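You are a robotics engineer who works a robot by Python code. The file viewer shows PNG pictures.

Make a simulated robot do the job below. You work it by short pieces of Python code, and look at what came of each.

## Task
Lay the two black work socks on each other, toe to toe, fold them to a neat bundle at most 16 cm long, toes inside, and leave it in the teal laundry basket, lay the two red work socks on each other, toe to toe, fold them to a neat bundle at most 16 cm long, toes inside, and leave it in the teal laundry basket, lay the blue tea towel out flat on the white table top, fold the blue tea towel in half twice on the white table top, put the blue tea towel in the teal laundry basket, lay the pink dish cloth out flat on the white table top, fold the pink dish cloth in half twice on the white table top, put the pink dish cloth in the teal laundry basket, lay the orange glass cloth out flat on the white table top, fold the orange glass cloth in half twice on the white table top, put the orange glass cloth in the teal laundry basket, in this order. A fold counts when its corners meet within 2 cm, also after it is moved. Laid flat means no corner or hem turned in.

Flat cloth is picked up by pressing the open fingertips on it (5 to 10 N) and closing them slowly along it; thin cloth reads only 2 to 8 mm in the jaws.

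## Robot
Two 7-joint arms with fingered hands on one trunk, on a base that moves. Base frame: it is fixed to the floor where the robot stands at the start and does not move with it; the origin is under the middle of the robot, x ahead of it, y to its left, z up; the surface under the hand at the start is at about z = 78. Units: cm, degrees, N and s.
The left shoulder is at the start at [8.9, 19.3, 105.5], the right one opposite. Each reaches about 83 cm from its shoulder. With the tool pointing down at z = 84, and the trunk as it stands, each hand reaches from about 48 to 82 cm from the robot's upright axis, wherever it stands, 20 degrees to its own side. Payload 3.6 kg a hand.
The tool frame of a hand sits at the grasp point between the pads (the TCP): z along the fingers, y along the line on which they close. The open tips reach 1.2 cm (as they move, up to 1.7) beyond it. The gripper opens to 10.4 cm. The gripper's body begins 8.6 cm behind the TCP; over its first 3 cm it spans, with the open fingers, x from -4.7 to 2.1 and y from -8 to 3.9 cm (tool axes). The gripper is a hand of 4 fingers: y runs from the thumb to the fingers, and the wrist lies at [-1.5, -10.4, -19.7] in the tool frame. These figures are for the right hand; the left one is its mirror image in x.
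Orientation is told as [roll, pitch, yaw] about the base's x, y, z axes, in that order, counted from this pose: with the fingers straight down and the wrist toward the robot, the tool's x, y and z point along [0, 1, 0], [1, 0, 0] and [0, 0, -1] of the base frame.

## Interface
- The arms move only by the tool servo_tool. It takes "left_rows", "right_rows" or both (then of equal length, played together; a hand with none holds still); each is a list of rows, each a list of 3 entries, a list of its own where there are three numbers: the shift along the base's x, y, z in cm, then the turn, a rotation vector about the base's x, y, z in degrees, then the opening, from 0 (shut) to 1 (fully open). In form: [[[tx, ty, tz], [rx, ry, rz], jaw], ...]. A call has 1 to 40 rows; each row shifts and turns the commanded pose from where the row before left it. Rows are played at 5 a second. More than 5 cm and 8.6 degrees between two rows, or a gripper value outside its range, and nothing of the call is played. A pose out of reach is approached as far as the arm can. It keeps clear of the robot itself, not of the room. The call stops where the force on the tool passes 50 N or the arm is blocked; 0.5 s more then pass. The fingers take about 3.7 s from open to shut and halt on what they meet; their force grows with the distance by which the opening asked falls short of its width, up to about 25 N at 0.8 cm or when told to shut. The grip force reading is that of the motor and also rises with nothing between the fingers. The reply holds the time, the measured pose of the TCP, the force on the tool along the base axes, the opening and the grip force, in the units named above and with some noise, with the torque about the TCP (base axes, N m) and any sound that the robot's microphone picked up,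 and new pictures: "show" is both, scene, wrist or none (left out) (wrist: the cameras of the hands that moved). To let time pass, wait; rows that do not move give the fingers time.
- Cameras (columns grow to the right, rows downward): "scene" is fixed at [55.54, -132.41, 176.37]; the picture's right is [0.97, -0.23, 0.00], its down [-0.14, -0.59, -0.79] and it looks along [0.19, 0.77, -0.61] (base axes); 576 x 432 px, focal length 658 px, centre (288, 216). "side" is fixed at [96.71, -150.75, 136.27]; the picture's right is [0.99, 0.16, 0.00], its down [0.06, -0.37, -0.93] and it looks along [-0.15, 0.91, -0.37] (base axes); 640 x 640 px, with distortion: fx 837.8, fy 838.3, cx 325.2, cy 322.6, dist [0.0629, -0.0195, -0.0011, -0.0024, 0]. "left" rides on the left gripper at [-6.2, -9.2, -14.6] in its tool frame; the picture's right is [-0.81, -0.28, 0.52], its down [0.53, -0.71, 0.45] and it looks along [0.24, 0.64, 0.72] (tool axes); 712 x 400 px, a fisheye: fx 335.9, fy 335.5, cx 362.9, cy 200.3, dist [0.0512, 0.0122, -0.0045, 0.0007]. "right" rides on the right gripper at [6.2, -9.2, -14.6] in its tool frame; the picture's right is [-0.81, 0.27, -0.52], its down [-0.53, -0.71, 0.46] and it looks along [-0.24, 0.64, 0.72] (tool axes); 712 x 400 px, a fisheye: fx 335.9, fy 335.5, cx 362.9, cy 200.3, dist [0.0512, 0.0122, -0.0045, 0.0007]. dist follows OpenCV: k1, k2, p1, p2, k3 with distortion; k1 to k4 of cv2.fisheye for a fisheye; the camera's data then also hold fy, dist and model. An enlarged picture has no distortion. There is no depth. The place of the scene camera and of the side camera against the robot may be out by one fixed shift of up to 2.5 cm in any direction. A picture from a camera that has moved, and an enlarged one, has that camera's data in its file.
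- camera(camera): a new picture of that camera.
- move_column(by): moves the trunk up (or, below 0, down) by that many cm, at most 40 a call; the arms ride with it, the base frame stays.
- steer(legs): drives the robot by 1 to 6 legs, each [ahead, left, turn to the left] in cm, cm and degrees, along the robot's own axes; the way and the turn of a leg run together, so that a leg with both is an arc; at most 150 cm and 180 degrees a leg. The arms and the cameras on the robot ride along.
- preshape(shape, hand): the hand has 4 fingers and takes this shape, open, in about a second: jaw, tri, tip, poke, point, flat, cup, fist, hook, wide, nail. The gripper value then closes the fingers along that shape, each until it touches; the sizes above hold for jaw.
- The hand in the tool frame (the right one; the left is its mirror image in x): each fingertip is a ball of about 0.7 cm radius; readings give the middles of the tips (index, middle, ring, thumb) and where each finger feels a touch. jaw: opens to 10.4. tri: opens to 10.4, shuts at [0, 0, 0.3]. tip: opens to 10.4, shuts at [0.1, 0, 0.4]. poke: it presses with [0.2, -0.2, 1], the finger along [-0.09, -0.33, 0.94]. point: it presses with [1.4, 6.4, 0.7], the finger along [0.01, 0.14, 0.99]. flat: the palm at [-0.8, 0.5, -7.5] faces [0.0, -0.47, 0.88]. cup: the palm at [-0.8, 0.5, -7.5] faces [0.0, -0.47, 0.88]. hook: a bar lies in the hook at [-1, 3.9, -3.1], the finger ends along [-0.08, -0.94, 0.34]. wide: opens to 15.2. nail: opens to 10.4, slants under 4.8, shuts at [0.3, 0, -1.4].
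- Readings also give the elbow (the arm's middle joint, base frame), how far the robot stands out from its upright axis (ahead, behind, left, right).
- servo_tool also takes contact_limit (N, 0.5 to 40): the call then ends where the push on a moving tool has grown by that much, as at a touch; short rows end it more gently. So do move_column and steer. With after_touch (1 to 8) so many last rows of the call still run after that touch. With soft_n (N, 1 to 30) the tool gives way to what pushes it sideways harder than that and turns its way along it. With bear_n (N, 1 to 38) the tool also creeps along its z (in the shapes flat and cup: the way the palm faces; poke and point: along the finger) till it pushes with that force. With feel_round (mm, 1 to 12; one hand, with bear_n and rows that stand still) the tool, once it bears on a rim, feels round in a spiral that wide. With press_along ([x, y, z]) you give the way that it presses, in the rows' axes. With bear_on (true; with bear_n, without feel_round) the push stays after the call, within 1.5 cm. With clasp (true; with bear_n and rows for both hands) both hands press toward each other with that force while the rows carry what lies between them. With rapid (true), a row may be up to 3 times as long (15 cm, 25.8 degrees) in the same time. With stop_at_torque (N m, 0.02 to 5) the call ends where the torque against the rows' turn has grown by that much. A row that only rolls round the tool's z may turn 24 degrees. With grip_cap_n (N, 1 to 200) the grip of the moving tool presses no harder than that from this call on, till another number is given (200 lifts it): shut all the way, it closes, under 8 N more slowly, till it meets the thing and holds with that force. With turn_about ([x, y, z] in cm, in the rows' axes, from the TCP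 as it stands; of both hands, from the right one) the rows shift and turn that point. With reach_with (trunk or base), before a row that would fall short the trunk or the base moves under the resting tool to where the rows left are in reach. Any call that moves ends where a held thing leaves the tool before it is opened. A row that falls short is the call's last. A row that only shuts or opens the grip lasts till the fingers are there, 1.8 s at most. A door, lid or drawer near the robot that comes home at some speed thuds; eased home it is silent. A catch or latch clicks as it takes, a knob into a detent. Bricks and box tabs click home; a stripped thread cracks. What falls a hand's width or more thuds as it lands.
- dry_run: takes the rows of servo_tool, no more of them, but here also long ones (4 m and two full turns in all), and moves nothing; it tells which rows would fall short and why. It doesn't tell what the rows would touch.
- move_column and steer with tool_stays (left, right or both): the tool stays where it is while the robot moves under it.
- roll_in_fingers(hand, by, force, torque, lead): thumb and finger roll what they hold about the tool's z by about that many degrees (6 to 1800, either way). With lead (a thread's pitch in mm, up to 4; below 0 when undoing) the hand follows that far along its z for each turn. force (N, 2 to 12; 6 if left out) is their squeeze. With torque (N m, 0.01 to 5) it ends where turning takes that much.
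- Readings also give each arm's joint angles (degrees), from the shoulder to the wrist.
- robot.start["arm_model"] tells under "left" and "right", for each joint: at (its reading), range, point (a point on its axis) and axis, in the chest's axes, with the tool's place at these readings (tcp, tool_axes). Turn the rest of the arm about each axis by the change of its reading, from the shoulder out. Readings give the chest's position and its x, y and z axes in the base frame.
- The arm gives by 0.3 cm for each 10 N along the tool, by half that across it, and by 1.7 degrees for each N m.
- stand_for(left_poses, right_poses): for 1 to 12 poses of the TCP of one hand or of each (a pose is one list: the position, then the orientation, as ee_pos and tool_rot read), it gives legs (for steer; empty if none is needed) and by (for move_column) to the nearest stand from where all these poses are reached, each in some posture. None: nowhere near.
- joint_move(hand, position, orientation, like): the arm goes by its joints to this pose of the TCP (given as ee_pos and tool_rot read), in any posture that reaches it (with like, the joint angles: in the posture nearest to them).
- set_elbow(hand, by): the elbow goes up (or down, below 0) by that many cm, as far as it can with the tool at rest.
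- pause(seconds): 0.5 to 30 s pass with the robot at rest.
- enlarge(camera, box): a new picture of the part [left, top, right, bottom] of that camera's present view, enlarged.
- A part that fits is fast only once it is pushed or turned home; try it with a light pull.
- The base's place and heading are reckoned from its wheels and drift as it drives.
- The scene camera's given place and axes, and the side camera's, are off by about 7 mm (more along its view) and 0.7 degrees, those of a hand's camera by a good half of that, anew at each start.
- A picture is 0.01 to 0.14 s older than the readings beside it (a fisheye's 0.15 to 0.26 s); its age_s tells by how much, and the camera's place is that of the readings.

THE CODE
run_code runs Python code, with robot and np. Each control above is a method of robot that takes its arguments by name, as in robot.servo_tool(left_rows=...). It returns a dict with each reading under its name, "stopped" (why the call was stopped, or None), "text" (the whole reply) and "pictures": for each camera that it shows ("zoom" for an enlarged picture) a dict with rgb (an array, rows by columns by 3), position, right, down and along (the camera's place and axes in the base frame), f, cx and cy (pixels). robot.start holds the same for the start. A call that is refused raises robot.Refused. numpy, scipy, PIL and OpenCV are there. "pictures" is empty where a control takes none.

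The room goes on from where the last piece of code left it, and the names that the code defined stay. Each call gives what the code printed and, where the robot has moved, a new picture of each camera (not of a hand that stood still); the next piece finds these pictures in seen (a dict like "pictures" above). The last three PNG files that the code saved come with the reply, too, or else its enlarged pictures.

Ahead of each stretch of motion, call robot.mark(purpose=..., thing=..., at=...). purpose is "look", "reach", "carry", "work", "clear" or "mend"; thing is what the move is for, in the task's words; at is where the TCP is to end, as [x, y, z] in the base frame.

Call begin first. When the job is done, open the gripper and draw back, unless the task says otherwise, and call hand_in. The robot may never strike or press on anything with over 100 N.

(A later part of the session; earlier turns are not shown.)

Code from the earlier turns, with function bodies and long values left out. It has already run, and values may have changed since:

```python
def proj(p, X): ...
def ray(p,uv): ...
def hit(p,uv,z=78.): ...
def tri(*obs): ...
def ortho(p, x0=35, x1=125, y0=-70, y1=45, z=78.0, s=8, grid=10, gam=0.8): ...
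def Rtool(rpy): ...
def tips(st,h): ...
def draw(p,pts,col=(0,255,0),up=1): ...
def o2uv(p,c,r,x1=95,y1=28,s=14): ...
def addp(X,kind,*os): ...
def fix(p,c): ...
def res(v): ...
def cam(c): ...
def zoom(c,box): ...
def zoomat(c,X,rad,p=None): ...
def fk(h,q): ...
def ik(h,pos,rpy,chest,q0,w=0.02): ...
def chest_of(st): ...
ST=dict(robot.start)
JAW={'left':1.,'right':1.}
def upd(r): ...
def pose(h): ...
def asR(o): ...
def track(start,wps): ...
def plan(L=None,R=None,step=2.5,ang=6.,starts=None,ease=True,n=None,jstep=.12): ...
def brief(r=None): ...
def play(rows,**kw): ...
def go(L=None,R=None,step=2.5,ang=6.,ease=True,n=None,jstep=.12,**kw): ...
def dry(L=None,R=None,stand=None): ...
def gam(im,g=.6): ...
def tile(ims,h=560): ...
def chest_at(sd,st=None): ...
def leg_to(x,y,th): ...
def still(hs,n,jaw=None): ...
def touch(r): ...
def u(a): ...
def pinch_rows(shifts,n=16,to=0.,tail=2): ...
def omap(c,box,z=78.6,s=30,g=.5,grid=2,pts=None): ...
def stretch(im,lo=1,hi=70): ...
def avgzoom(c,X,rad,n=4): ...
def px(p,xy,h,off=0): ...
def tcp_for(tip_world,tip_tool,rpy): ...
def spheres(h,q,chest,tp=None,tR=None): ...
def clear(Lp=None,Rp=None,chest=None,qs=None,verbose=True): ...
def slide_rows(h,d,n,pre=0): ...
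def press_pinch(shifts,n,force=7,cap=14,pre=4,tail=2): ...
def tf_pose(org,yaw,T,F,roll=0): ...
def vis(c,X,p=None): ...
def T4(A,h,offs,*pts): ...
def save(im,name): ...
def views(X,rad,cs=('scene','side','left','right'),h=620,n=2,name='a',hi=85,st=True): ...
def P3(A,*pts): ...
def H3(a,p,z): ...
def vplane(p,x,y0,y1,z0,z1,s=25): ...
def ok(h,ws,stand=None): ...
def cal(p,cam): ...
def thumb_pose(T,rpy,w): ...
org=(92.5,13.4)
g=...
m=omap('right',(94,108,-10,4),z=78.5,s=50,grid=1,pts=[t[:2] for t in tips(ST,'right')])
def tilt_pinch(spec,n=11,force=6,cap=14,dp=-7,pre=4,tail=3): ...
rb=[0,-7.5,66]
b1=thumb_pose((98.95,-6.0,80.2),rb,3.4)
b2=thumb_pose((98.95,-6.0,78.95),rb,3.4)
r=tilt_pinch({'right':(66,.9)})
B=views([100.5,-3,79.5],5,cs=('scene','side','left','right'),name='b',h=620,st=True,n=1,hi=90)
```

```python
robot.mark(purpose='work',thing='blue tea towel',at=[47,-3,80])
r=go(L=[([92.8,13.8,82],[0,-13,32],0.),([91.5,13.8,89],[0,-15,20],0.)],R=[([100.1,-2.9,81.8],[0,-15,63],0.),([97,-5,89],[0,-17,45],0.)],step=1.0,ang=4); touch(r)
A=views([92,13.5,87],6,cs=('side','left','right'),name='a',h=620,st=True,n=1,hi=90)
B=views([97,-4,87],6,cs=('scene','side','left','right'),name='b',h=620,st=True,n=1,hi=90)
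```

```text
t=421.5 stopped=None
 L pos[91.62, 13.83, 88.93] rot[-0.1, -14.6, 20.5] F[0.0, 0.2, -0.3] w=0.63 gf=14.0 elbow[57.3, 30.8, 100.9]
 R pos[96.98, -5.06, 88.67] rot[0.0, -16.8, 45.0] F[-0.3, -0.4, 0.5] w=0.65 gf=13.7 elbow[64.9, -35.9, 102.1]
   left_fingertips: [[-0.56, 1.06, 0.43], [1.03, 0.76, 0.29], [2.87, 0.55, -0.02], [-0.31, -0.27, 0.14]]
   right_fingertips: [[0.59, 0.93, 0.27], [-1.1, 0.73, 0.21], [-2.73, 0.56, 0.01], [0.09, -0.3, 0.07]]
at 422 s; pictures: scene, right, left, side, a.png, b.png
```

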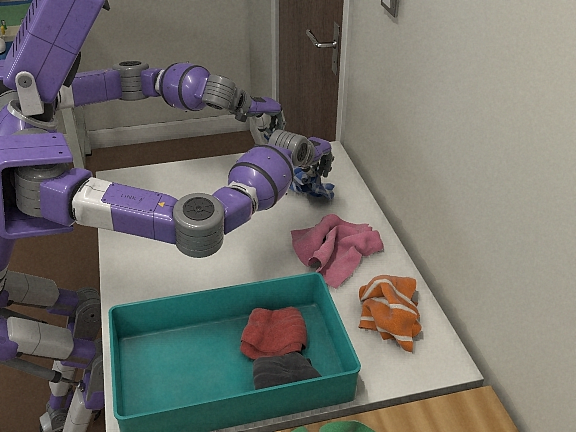

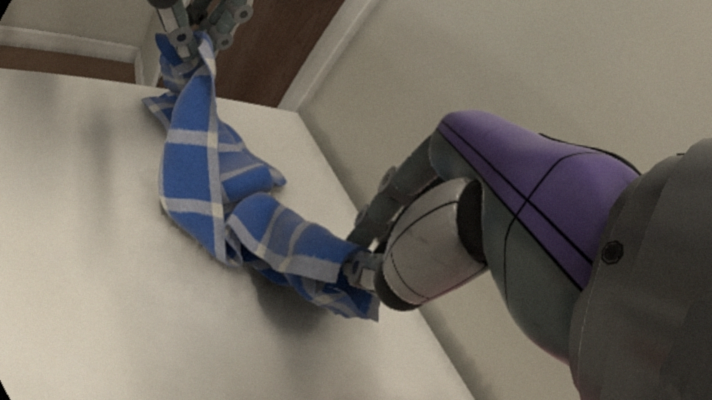

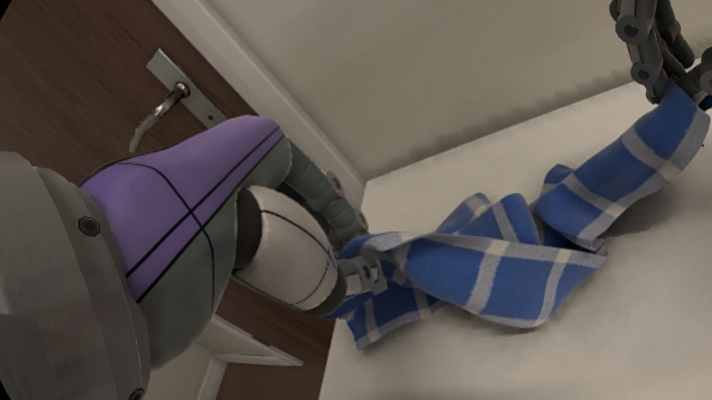

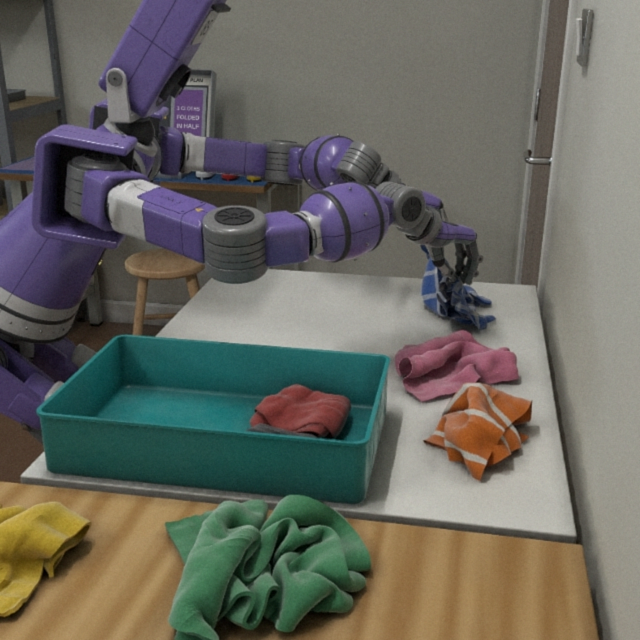

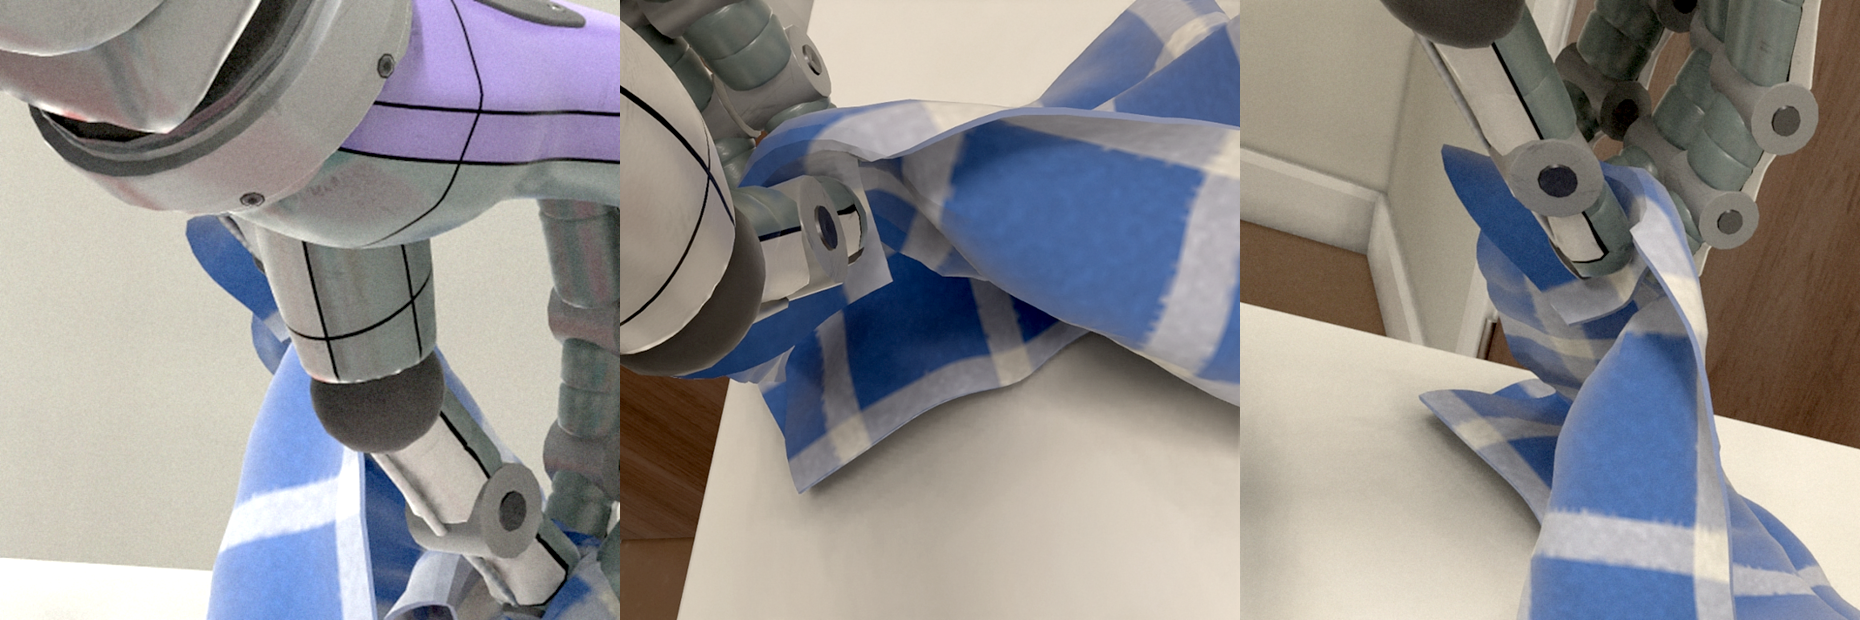

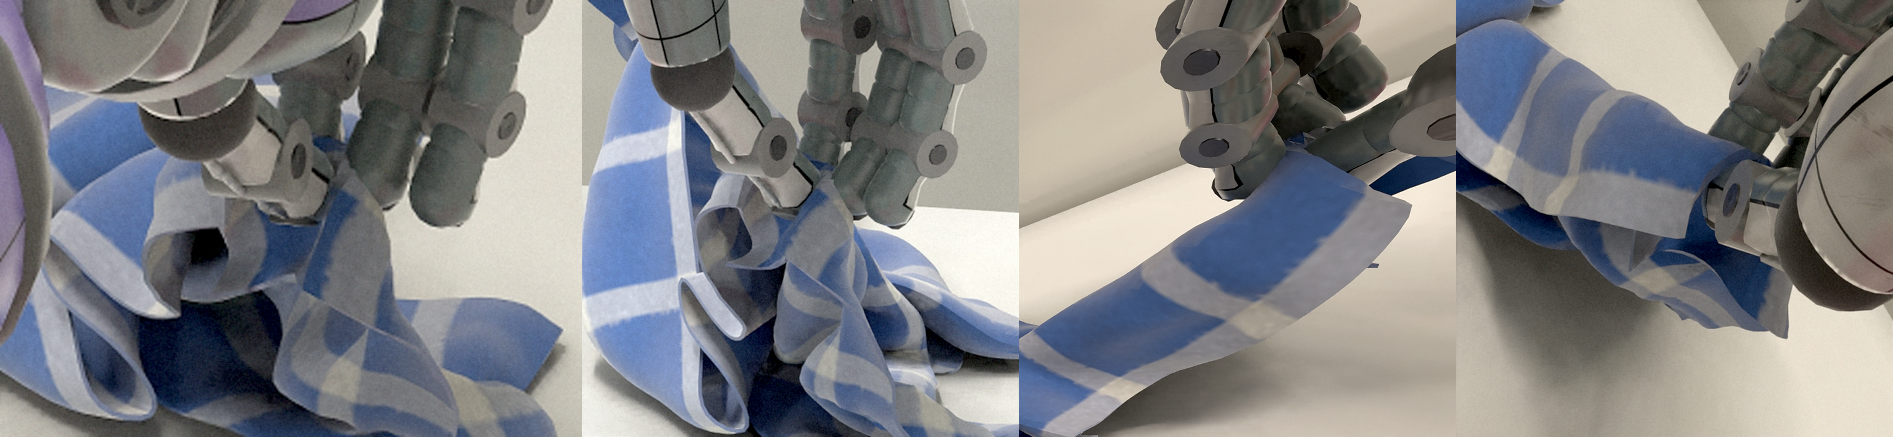

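```python
Lw=[([88,13.5,100],[0,-20,8],0.),([82,12,116],[0,-25,-10],0.)]; Rw=[([90,-7.5,100],[0,-20,32],0.),([82,-11.5,116],[0,-25,20],0.)]
print(dry(Lw,Rw)[:200]); qs=None
for a,b in zip(Lw,Rw):
    d,Q=clear((a[0],a[1]),(b[0],b[1]),qs=qs); qs={h:Q[h][0] for h in Q}
r=go(L=Lw,R=Rw,step=1.8,ang=4); touch(r)
A=views([83,0,99],23,cs=('scene','side'),name='a',h=900,st=False,n=1)
```

```text
every row is in reach
left fingertips at the last pose, as now bent (base frame): [[83.0, 11.2, 116.1], [83.0, 12.8, 116.1], [82.9, 14.6, 116.3], [81.7, 11.8, 115.8]]
right fingertips at the last pose
gap (8.7, 'cam', 'cam') lowest (98.3, 'left', 'elbow') err 0.0 0.0
gap (13.7, 'cam', 'cam') lowest (102.7, 'left', 'upper') err 0.0 0.0
t=426.0 stopped=None
 L pos[81.89, 11.96, 116.11] rot[0.2, -25.0, -10.4] F[0.0, 0.4, -0.5] w=0.59 gf=14.0 elbow[53.0, 36.6, 112.3]
 R pos[81.95, -11.44, 115.96] rot[0.0, -25.0, 19.9] F[-1.3, -1.1, 0.9] w=0.65 gf=13.7 elbow[59.5, -42.2, 113.3]
   left_fingertips: [[-0.56, 1.06, 0.43], [1.03, 0.76, 0.29], [2.87, 0.55, -0.02], [-0.22, -0.22, 0.06]]
   right_fingertips: [[0.59, 0.93, 0.27], [-1.1, 0.73, 0.21], [-2.73, 0.56, 0.01], [0.09, -0.3, 0.07]]
at 428 s; pictures: scene, right, left, side, a.png
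```

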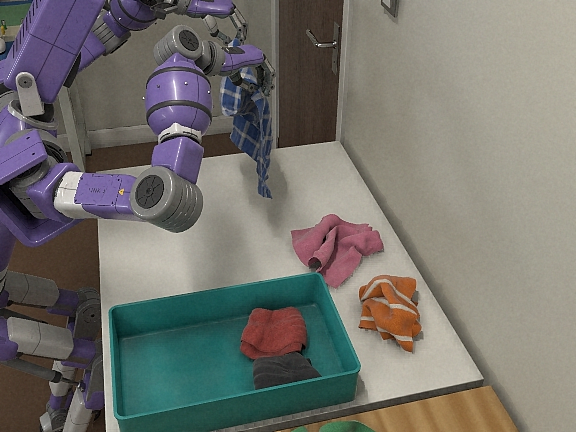

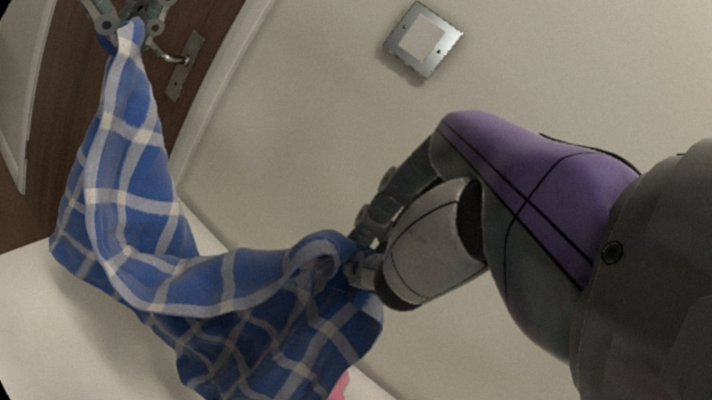

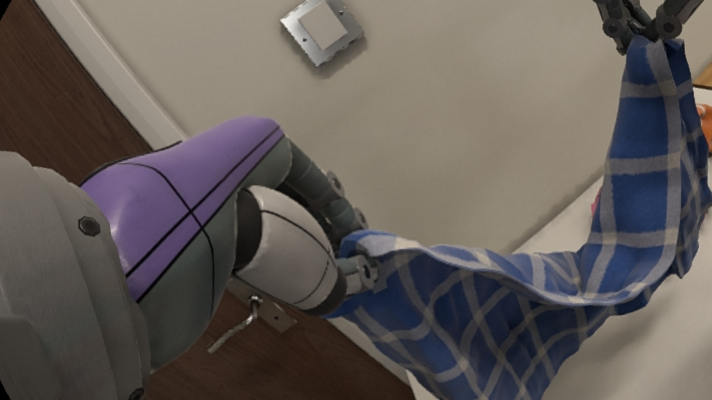

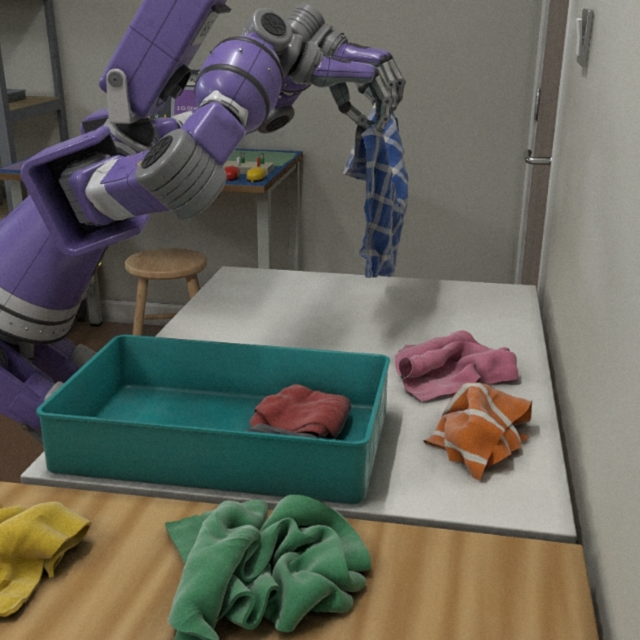

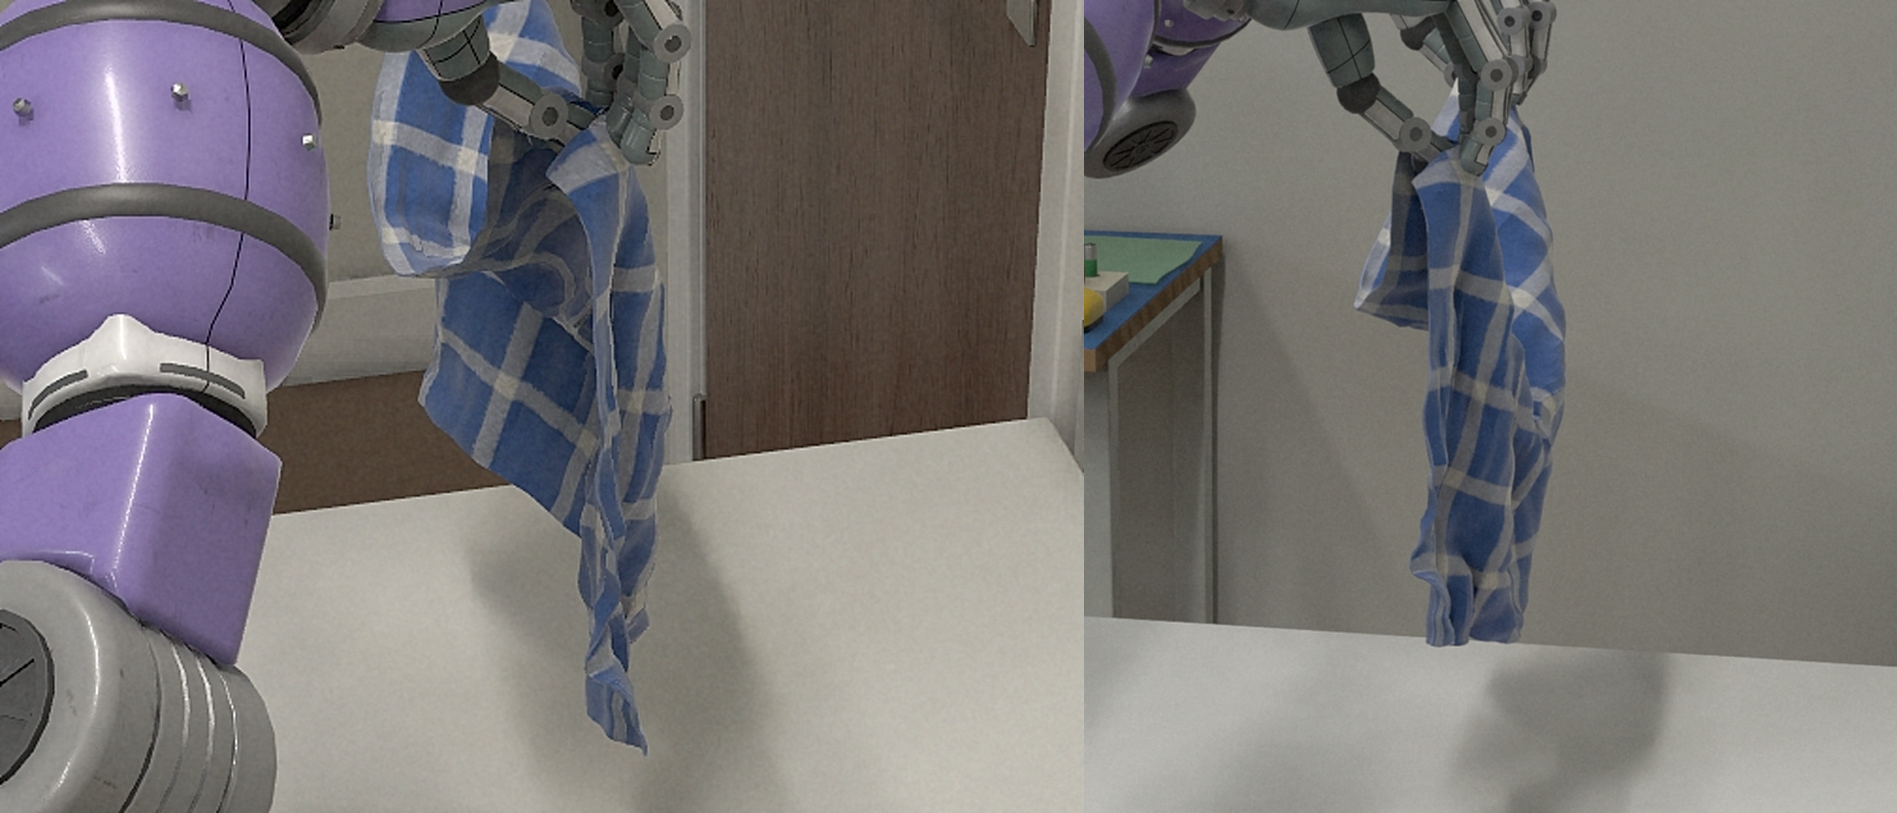

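```python
A=views([81,0,108],17,cs=('left','right'),name='a',h=900,st=True,n=1,hi=95)
S3=(0,-3,0)
for x in (74,77,80):
    Lw=[([x,12.5,110],[0,-25,-15])]; Rw=[([x,-18.5,110],[0,-25,20])]
    print(x,dry(Lw,Rw)[:150].replace('\n',' '),'|',dry([([60,12.5,110],[0,-25,-15])]+Lw,[([60,-18.5,110],[0,-25,15])]+Rw,stand=S3)[:150].replace('\n',' '))
```

```text
74 every row is in reach left fingertips at the last pose, as now bent (base frame): [[75.0, 11.6, 110.1], [75.1, 13.3, 110.0], [75.2, 15.1, 110.2], [73. | every row is in reach left fingertips at the last pose, as now bent (base frame): [[95.9, 25.2, 110.1], [95.7, 26.8, 110.0], [95.4, 28.6, 110.2], [94.
77 every row is in reach left fingertips at the last pose, as now bent (base frame): [[78.0, 11.6, 110.1], [78.1, 13.3, 110.0], [78.2, 15.1, 110.2], [76. | every row is in reach left fingertips at the last pose, as now bent (base frame): [[98.8, 25.8, 110.1], [98.6, 27.4, 110.0], [98.3, 29.2, 110.2], [97.
80 every row is in reach left fingertips at the last pose, as now bent (base frame): [[81.0, 11.6, 110.1], [81.1, 13.3, 110.0], [81.2, 15.1, 110.2], [79. | every row is in reach left fingertips at the last pose, as now bent (base frame): [[101.8, 26.4, 110.1], [101.6, 28.0, 110.0], [101.3, 29.8, 110.2], [
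at 428 s; pictures: scene, side, a.png
```

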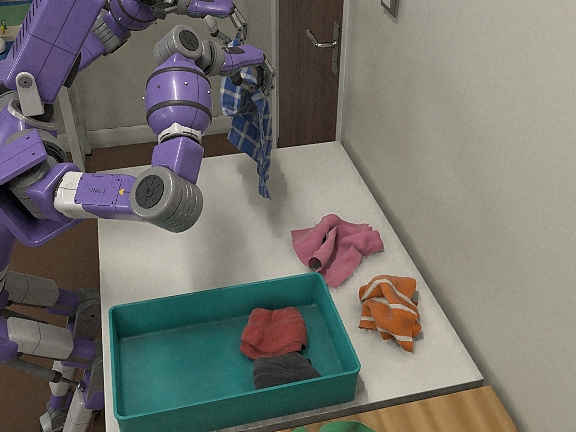

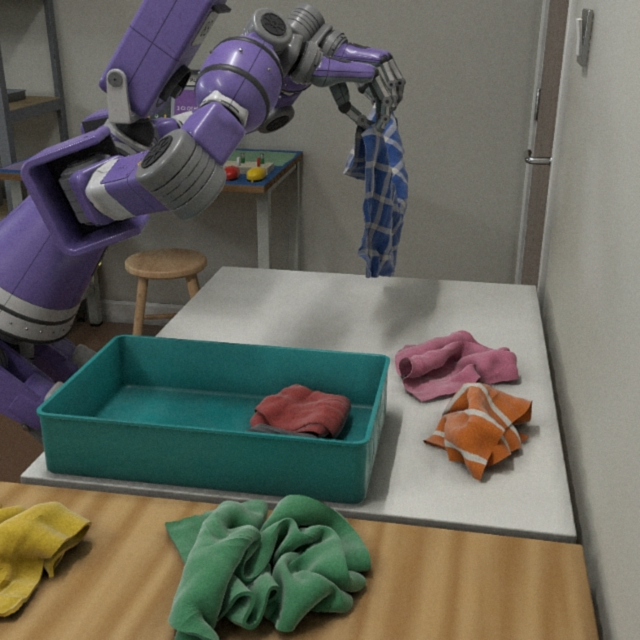

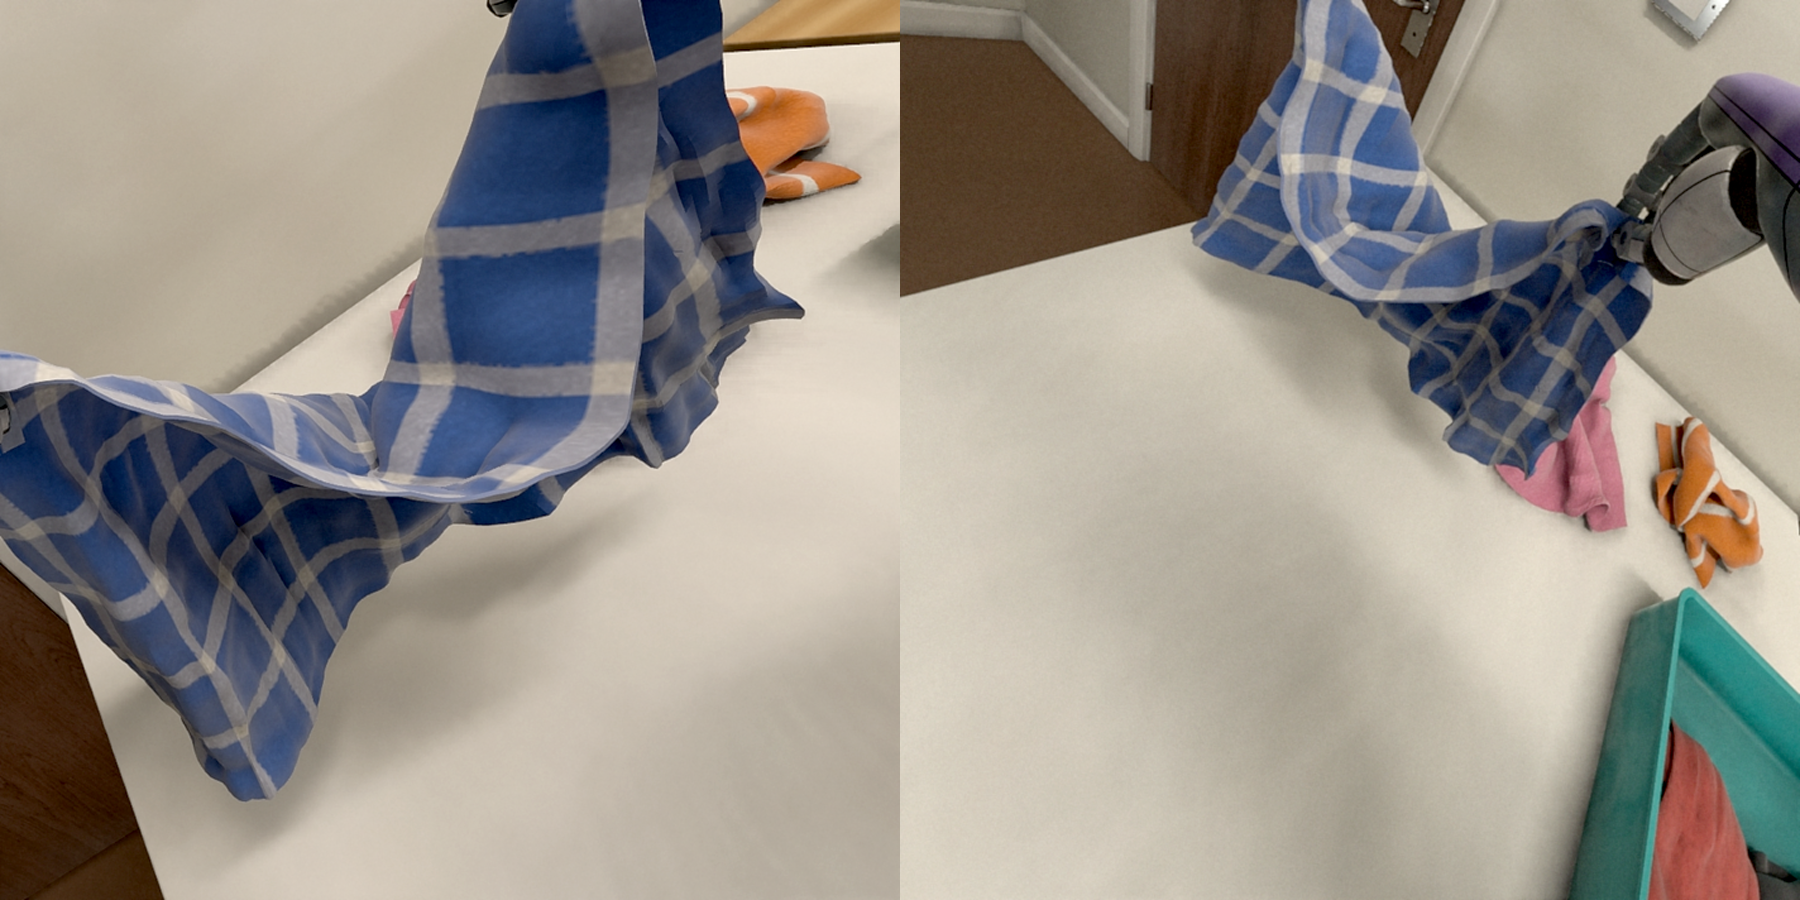

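```python
r=go(L=[([75,11.8,110],[0,-28,-15],0.)],R=[([75,-17.8,110],[0,-28,20],0.)],step=1.5,ang=4)
lg=leg_to(0,-3,0); print(lg)
r=upd(robot.steer(legs=[lg],tool_stays='both')); brief(); print(ST['robot x, y, heading'],r['stopped'])
A=views([75,-3,100],20,cs=('left','right'),name='a',h=900,st=True,n=1,hi=95)
B=views([75,-3,97],22,cs=('scene','side'),name='b',h=800,st=False,n=1)
```

```text
t=430.5 stopped=None
 L pos[75.08, 11.85, 109.97] rot[0.2, -28.1, -14.9] F[0.0, 0.3, -0.1] w=0.59 gf=13.9 elbow[48.9, 41.3, 107.7]
 R pos[75.0, -17.87, 110.0] rot[-0.3, -27.7, 20.1] F[-1.1, -0.5, 1.5] w=0.65 gf=13.9 elbow[50.3, -49.7, 108.7]
[-25.05, 3.49, -11.4]
t=436.3 stopped=None
 L pos[75.66, 11.21, 110.01] rot[-0.2, -28.2, -15.2] F[0.0, 0.3, -0.2] w=0.59 gf=13.6 elbow[36.9, 30.6, 107.8]
 R pos[75.37, -18.43, 110.01] rot[0.0, -28.0, 19.5] F[-1.0, -1.0, 1.1] w=0.65 gf=14.0 elbow[35.4, -38.6, 110.3]
[0.32, -3.11, -0.2] None
at 438 s; pictures: scene, right, left, side, a.png, b.png
```

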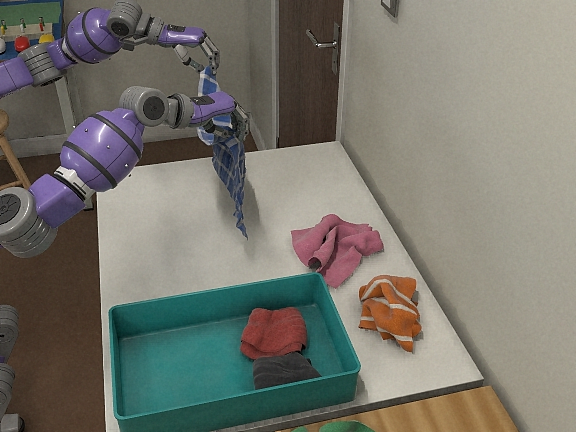

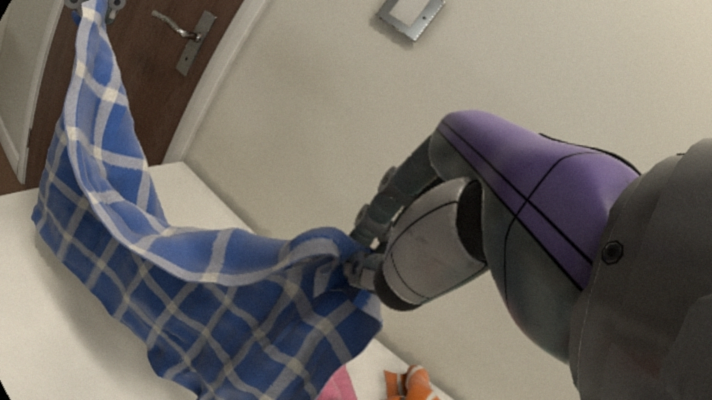

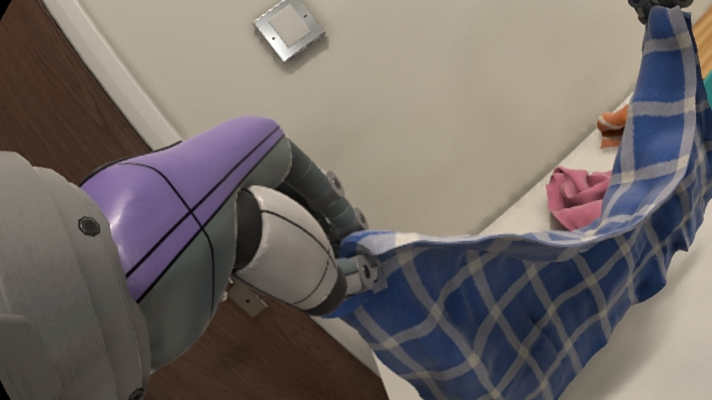

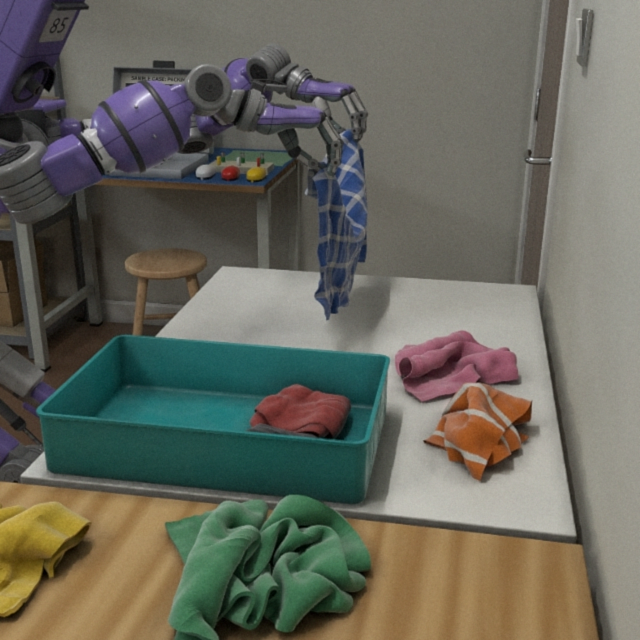

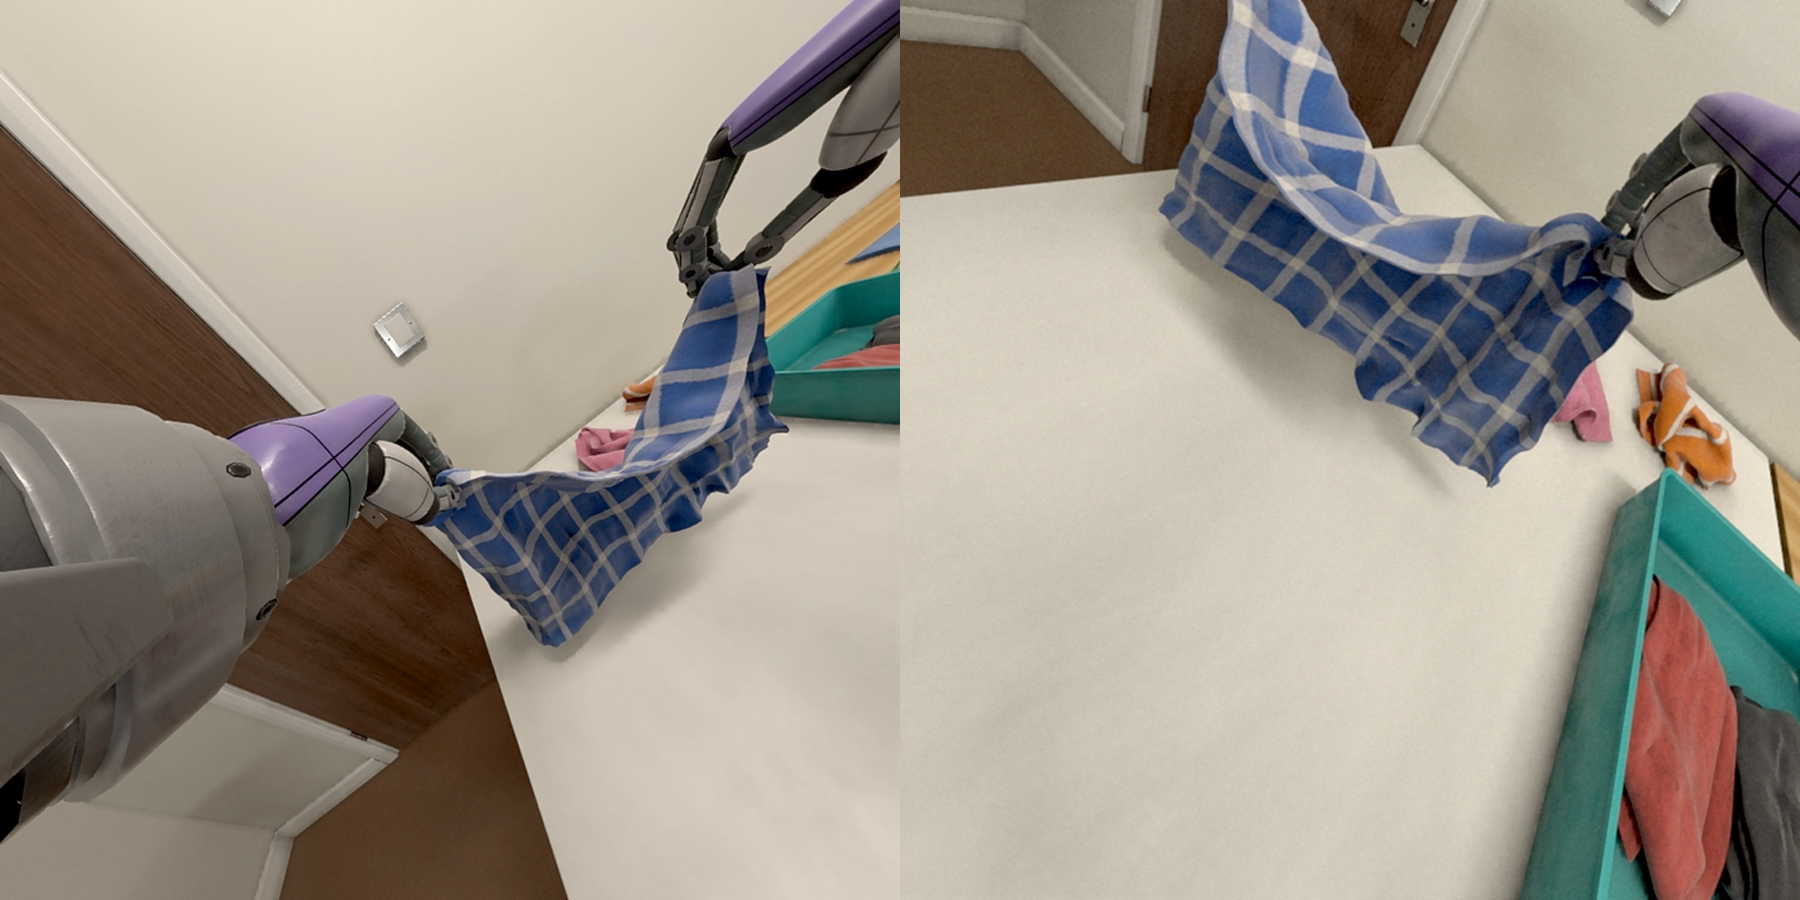

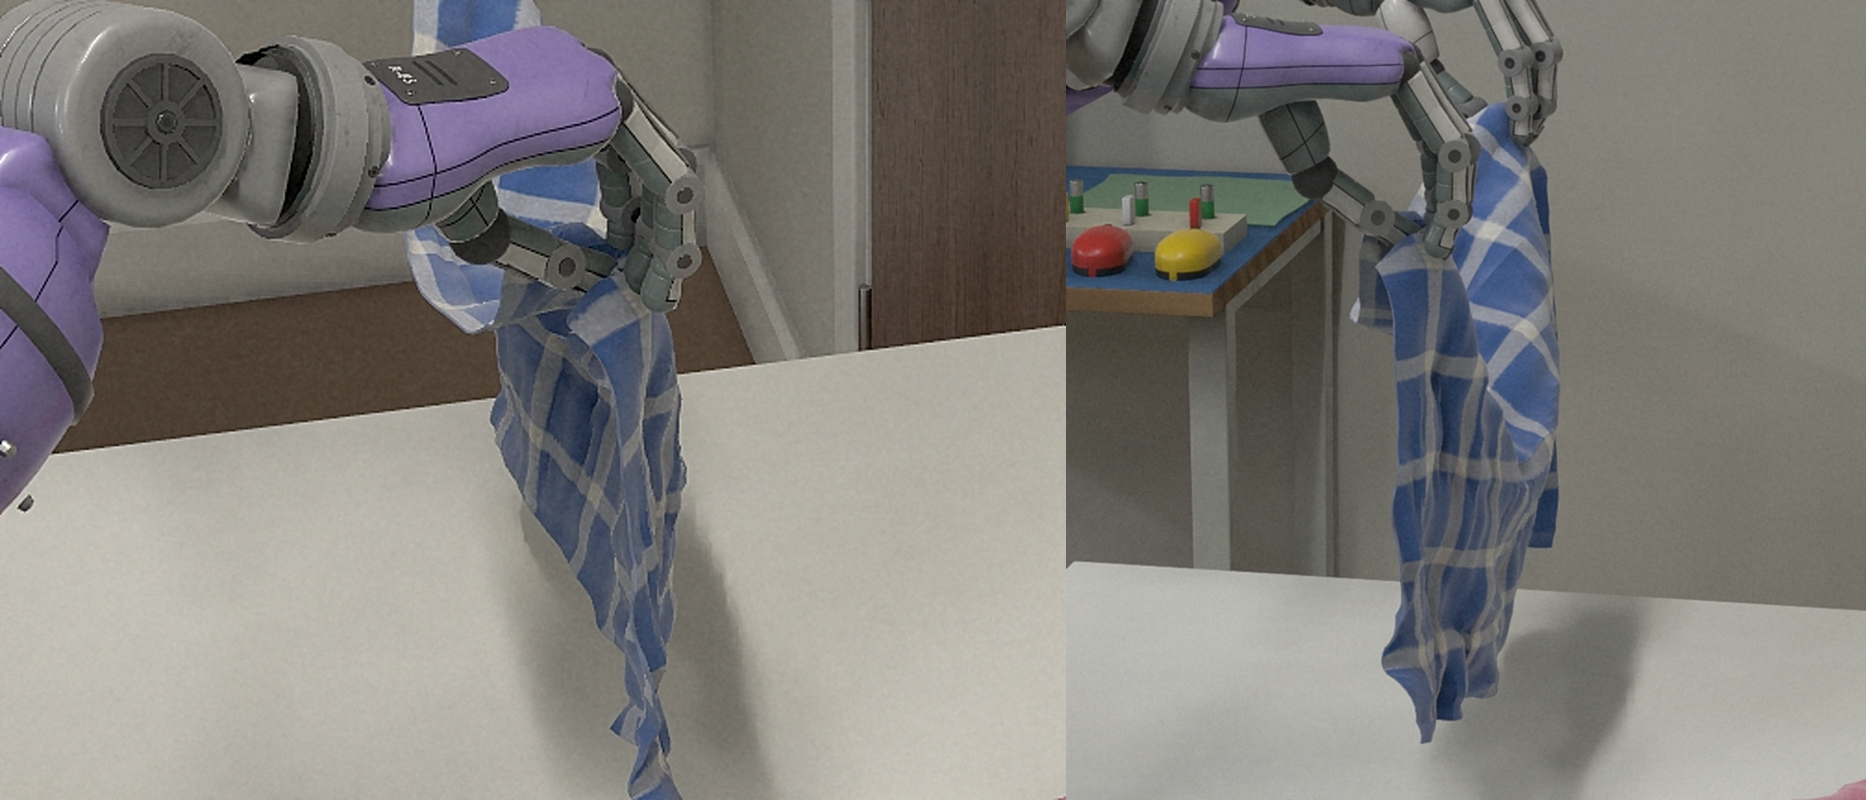

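```python
print('left bottom',P3(A,(545,645),(1162,208)),'right bottom',P3(A,(788,430),(1492,487)))
A=views([74,-3,105],13,cs=('left','right'),name='a',h=900,st=True,n=1,hi=95)
```

```text
left bottom (array([75.99, 14.8 , 82.79]), [0.26, 0.26]) right bottom (array([ 74.31, -22.81,  89.72]), [0.03, 0.03])
at 438 s; pictures: a.png
```

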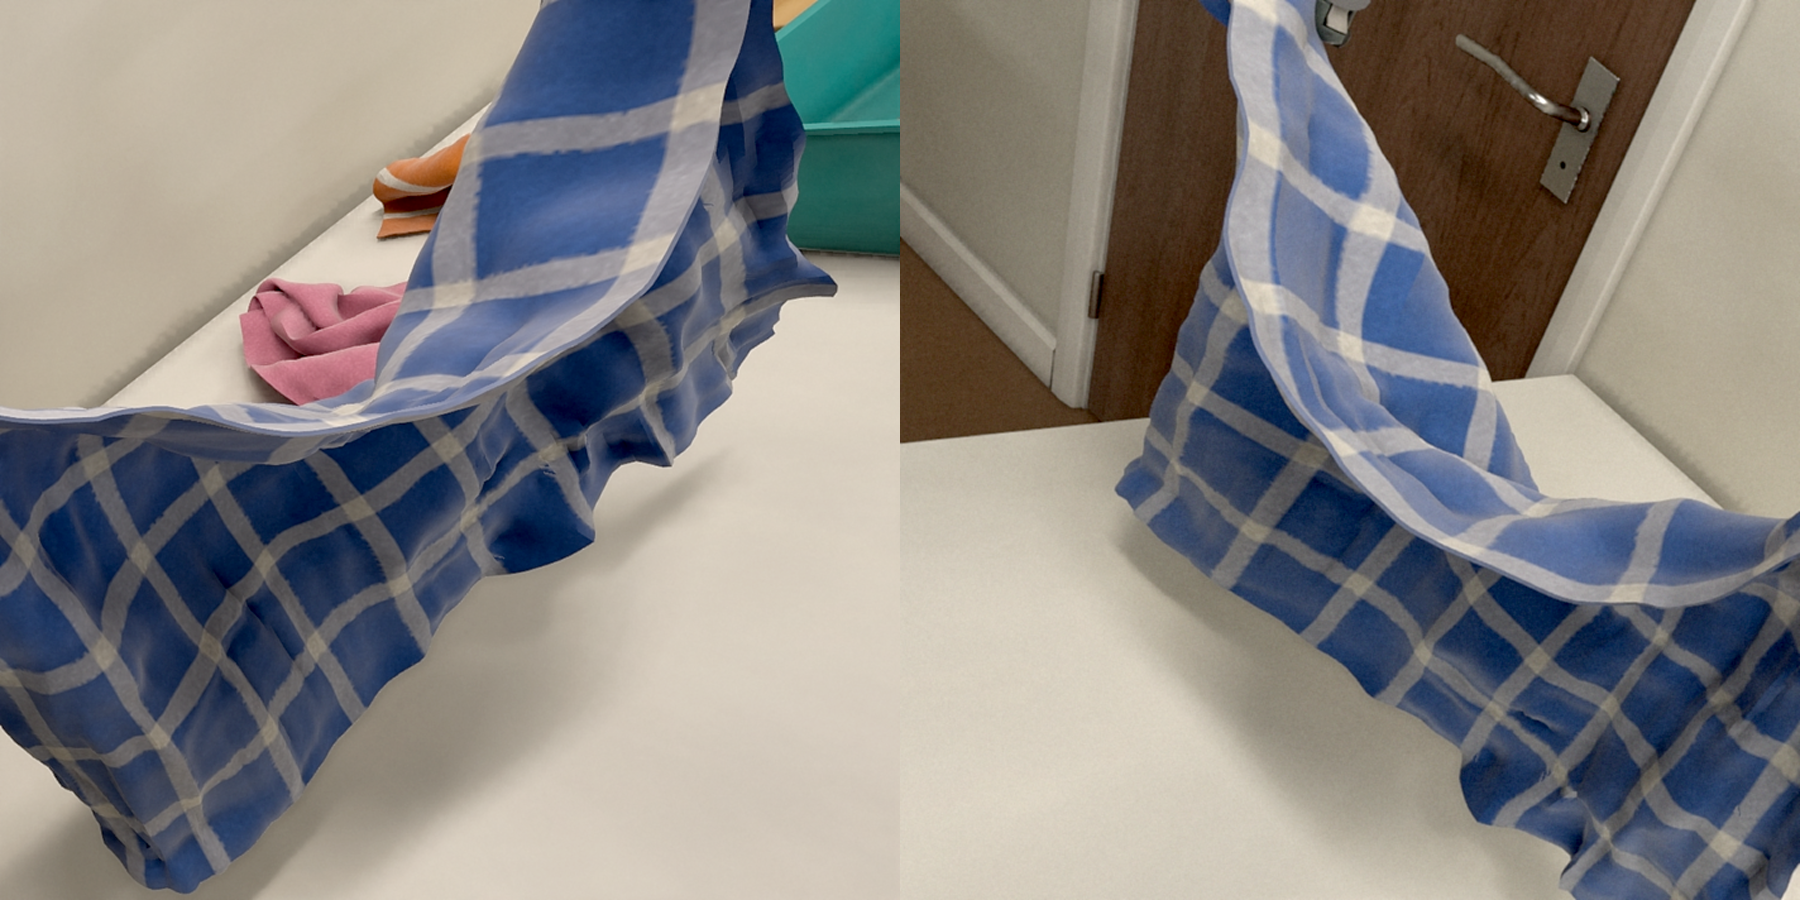

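```python
r=go(L=[([73,12.9,108.5],[0,-30,-15],0.)],R=[([73,-19.3,103.5],[0,-30,20],0.)],step=1.0,ang=4); touch(r)
A=views([72,-3,100],15,cs=('left','right'),name='a',h=900,st=True,n=1,hi=95)
B=views([73,-3,95],22,cs=('scene','side'),name='b',h=800,st=False,n=1)
Lw=[([71.5,12.9,104],[0,-30,-15],0.),([62,12.9,96],[0,-35,-15],0.),([52,12.9,88],[0,-44,-15],0.),([45,12.9,83.5],[0,-48,-15],0.),([44,12.9,81.5],[0,-48,-15],0.)]
Rw=[([71.5,-19.3,99],[0,-30,20],0.),([61,-19.3,93],[0,-35,20],0.),([51,-19.3,88.5],[0,-44,20],0.),([44.5,-19.3,86.5],[0,-48,20],0.),([43.3,-19.3,83],[0,-48,20],0.)]
print(dry(Lw,Rw)[:600]); qs=None
for a,b in zip(Lw,Rw):
    d,Q=clear((a[0],a[1]),(b[0],b[1]),qs=qs); qs={h:Q[h][0] for h in Q}
```

```text
t=440.0 stopped=None
 L pos[73.02, 12.9, 108.5] rot[0.0, -29.8, -14.8] F[0.2, 0.1, -0.4] w=0.59 gf=14.1 elbow[35.0, 33.9, 105.8]
 R pos[72.99, -19.33, 103.49] rot[-0.1, -30.0, 19.9] F[-1.2, -0.8, 1.1] w=0.65 gf=13.8 elbow[33.0, -42.5, 106.1]
   left_fingertips: [[-0.56, 1.06, 0.43], [1.03, 0.76, 0.29], [2.87, 0.55, -0.02], [-0.22, -0.22, 0.06]]
   right_fingertips: [[0.59, 0.93, 0.27], [-1.1, 0.73, 0.21], [-2.73, 0.56, 0.01], [0.09, -0.3, 0.07]]
left hand would fall short: row 4, 5 (row 4: joint 4 at its end (1 is at the shoulder); short by 5.3 cm and 2.0 degrees; the last pose is in reach with the trunk moved by 5.0 cm; with reach_with the robot looks for a place from which the rows are in reach)
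right hand would fall short: row 4, 5 (row 4: joint 4 at its end (1 is at the shoulder); short by 4.7 cm and 3.0 degrees; the last pose is in reach with the trunk moved by 5.0 cm; with reach_with the robot looks for a place from which the rows are in reach)
left fingertips at the last pose, as now bent (base frame): [[44.9, 12.0, 82.1], [45.
gap (24.1, 'cam', 'cam') lowest (96.0, 'left', 'elbow') err 0.0 0.0
gap (24.2, 'cam', 'cam') lowest (91.4, 'left', 'elbow') err 0.0 0.0
gap (24.7, 'cam', 'cam') lowest (87.9, 'left', 'bulb') err 0.0 0.0
gap (27.0, 'cam', 'cam') lowest (81.1, 'left', 'wrist') err 1.95 3.09
gap (25.9, 'cam', 'cam') lowest (79.7, 'left', 'wrist') err 1.15 1.67
at 441 s; pictures: scene, right, left, side, a.png, b.png
```

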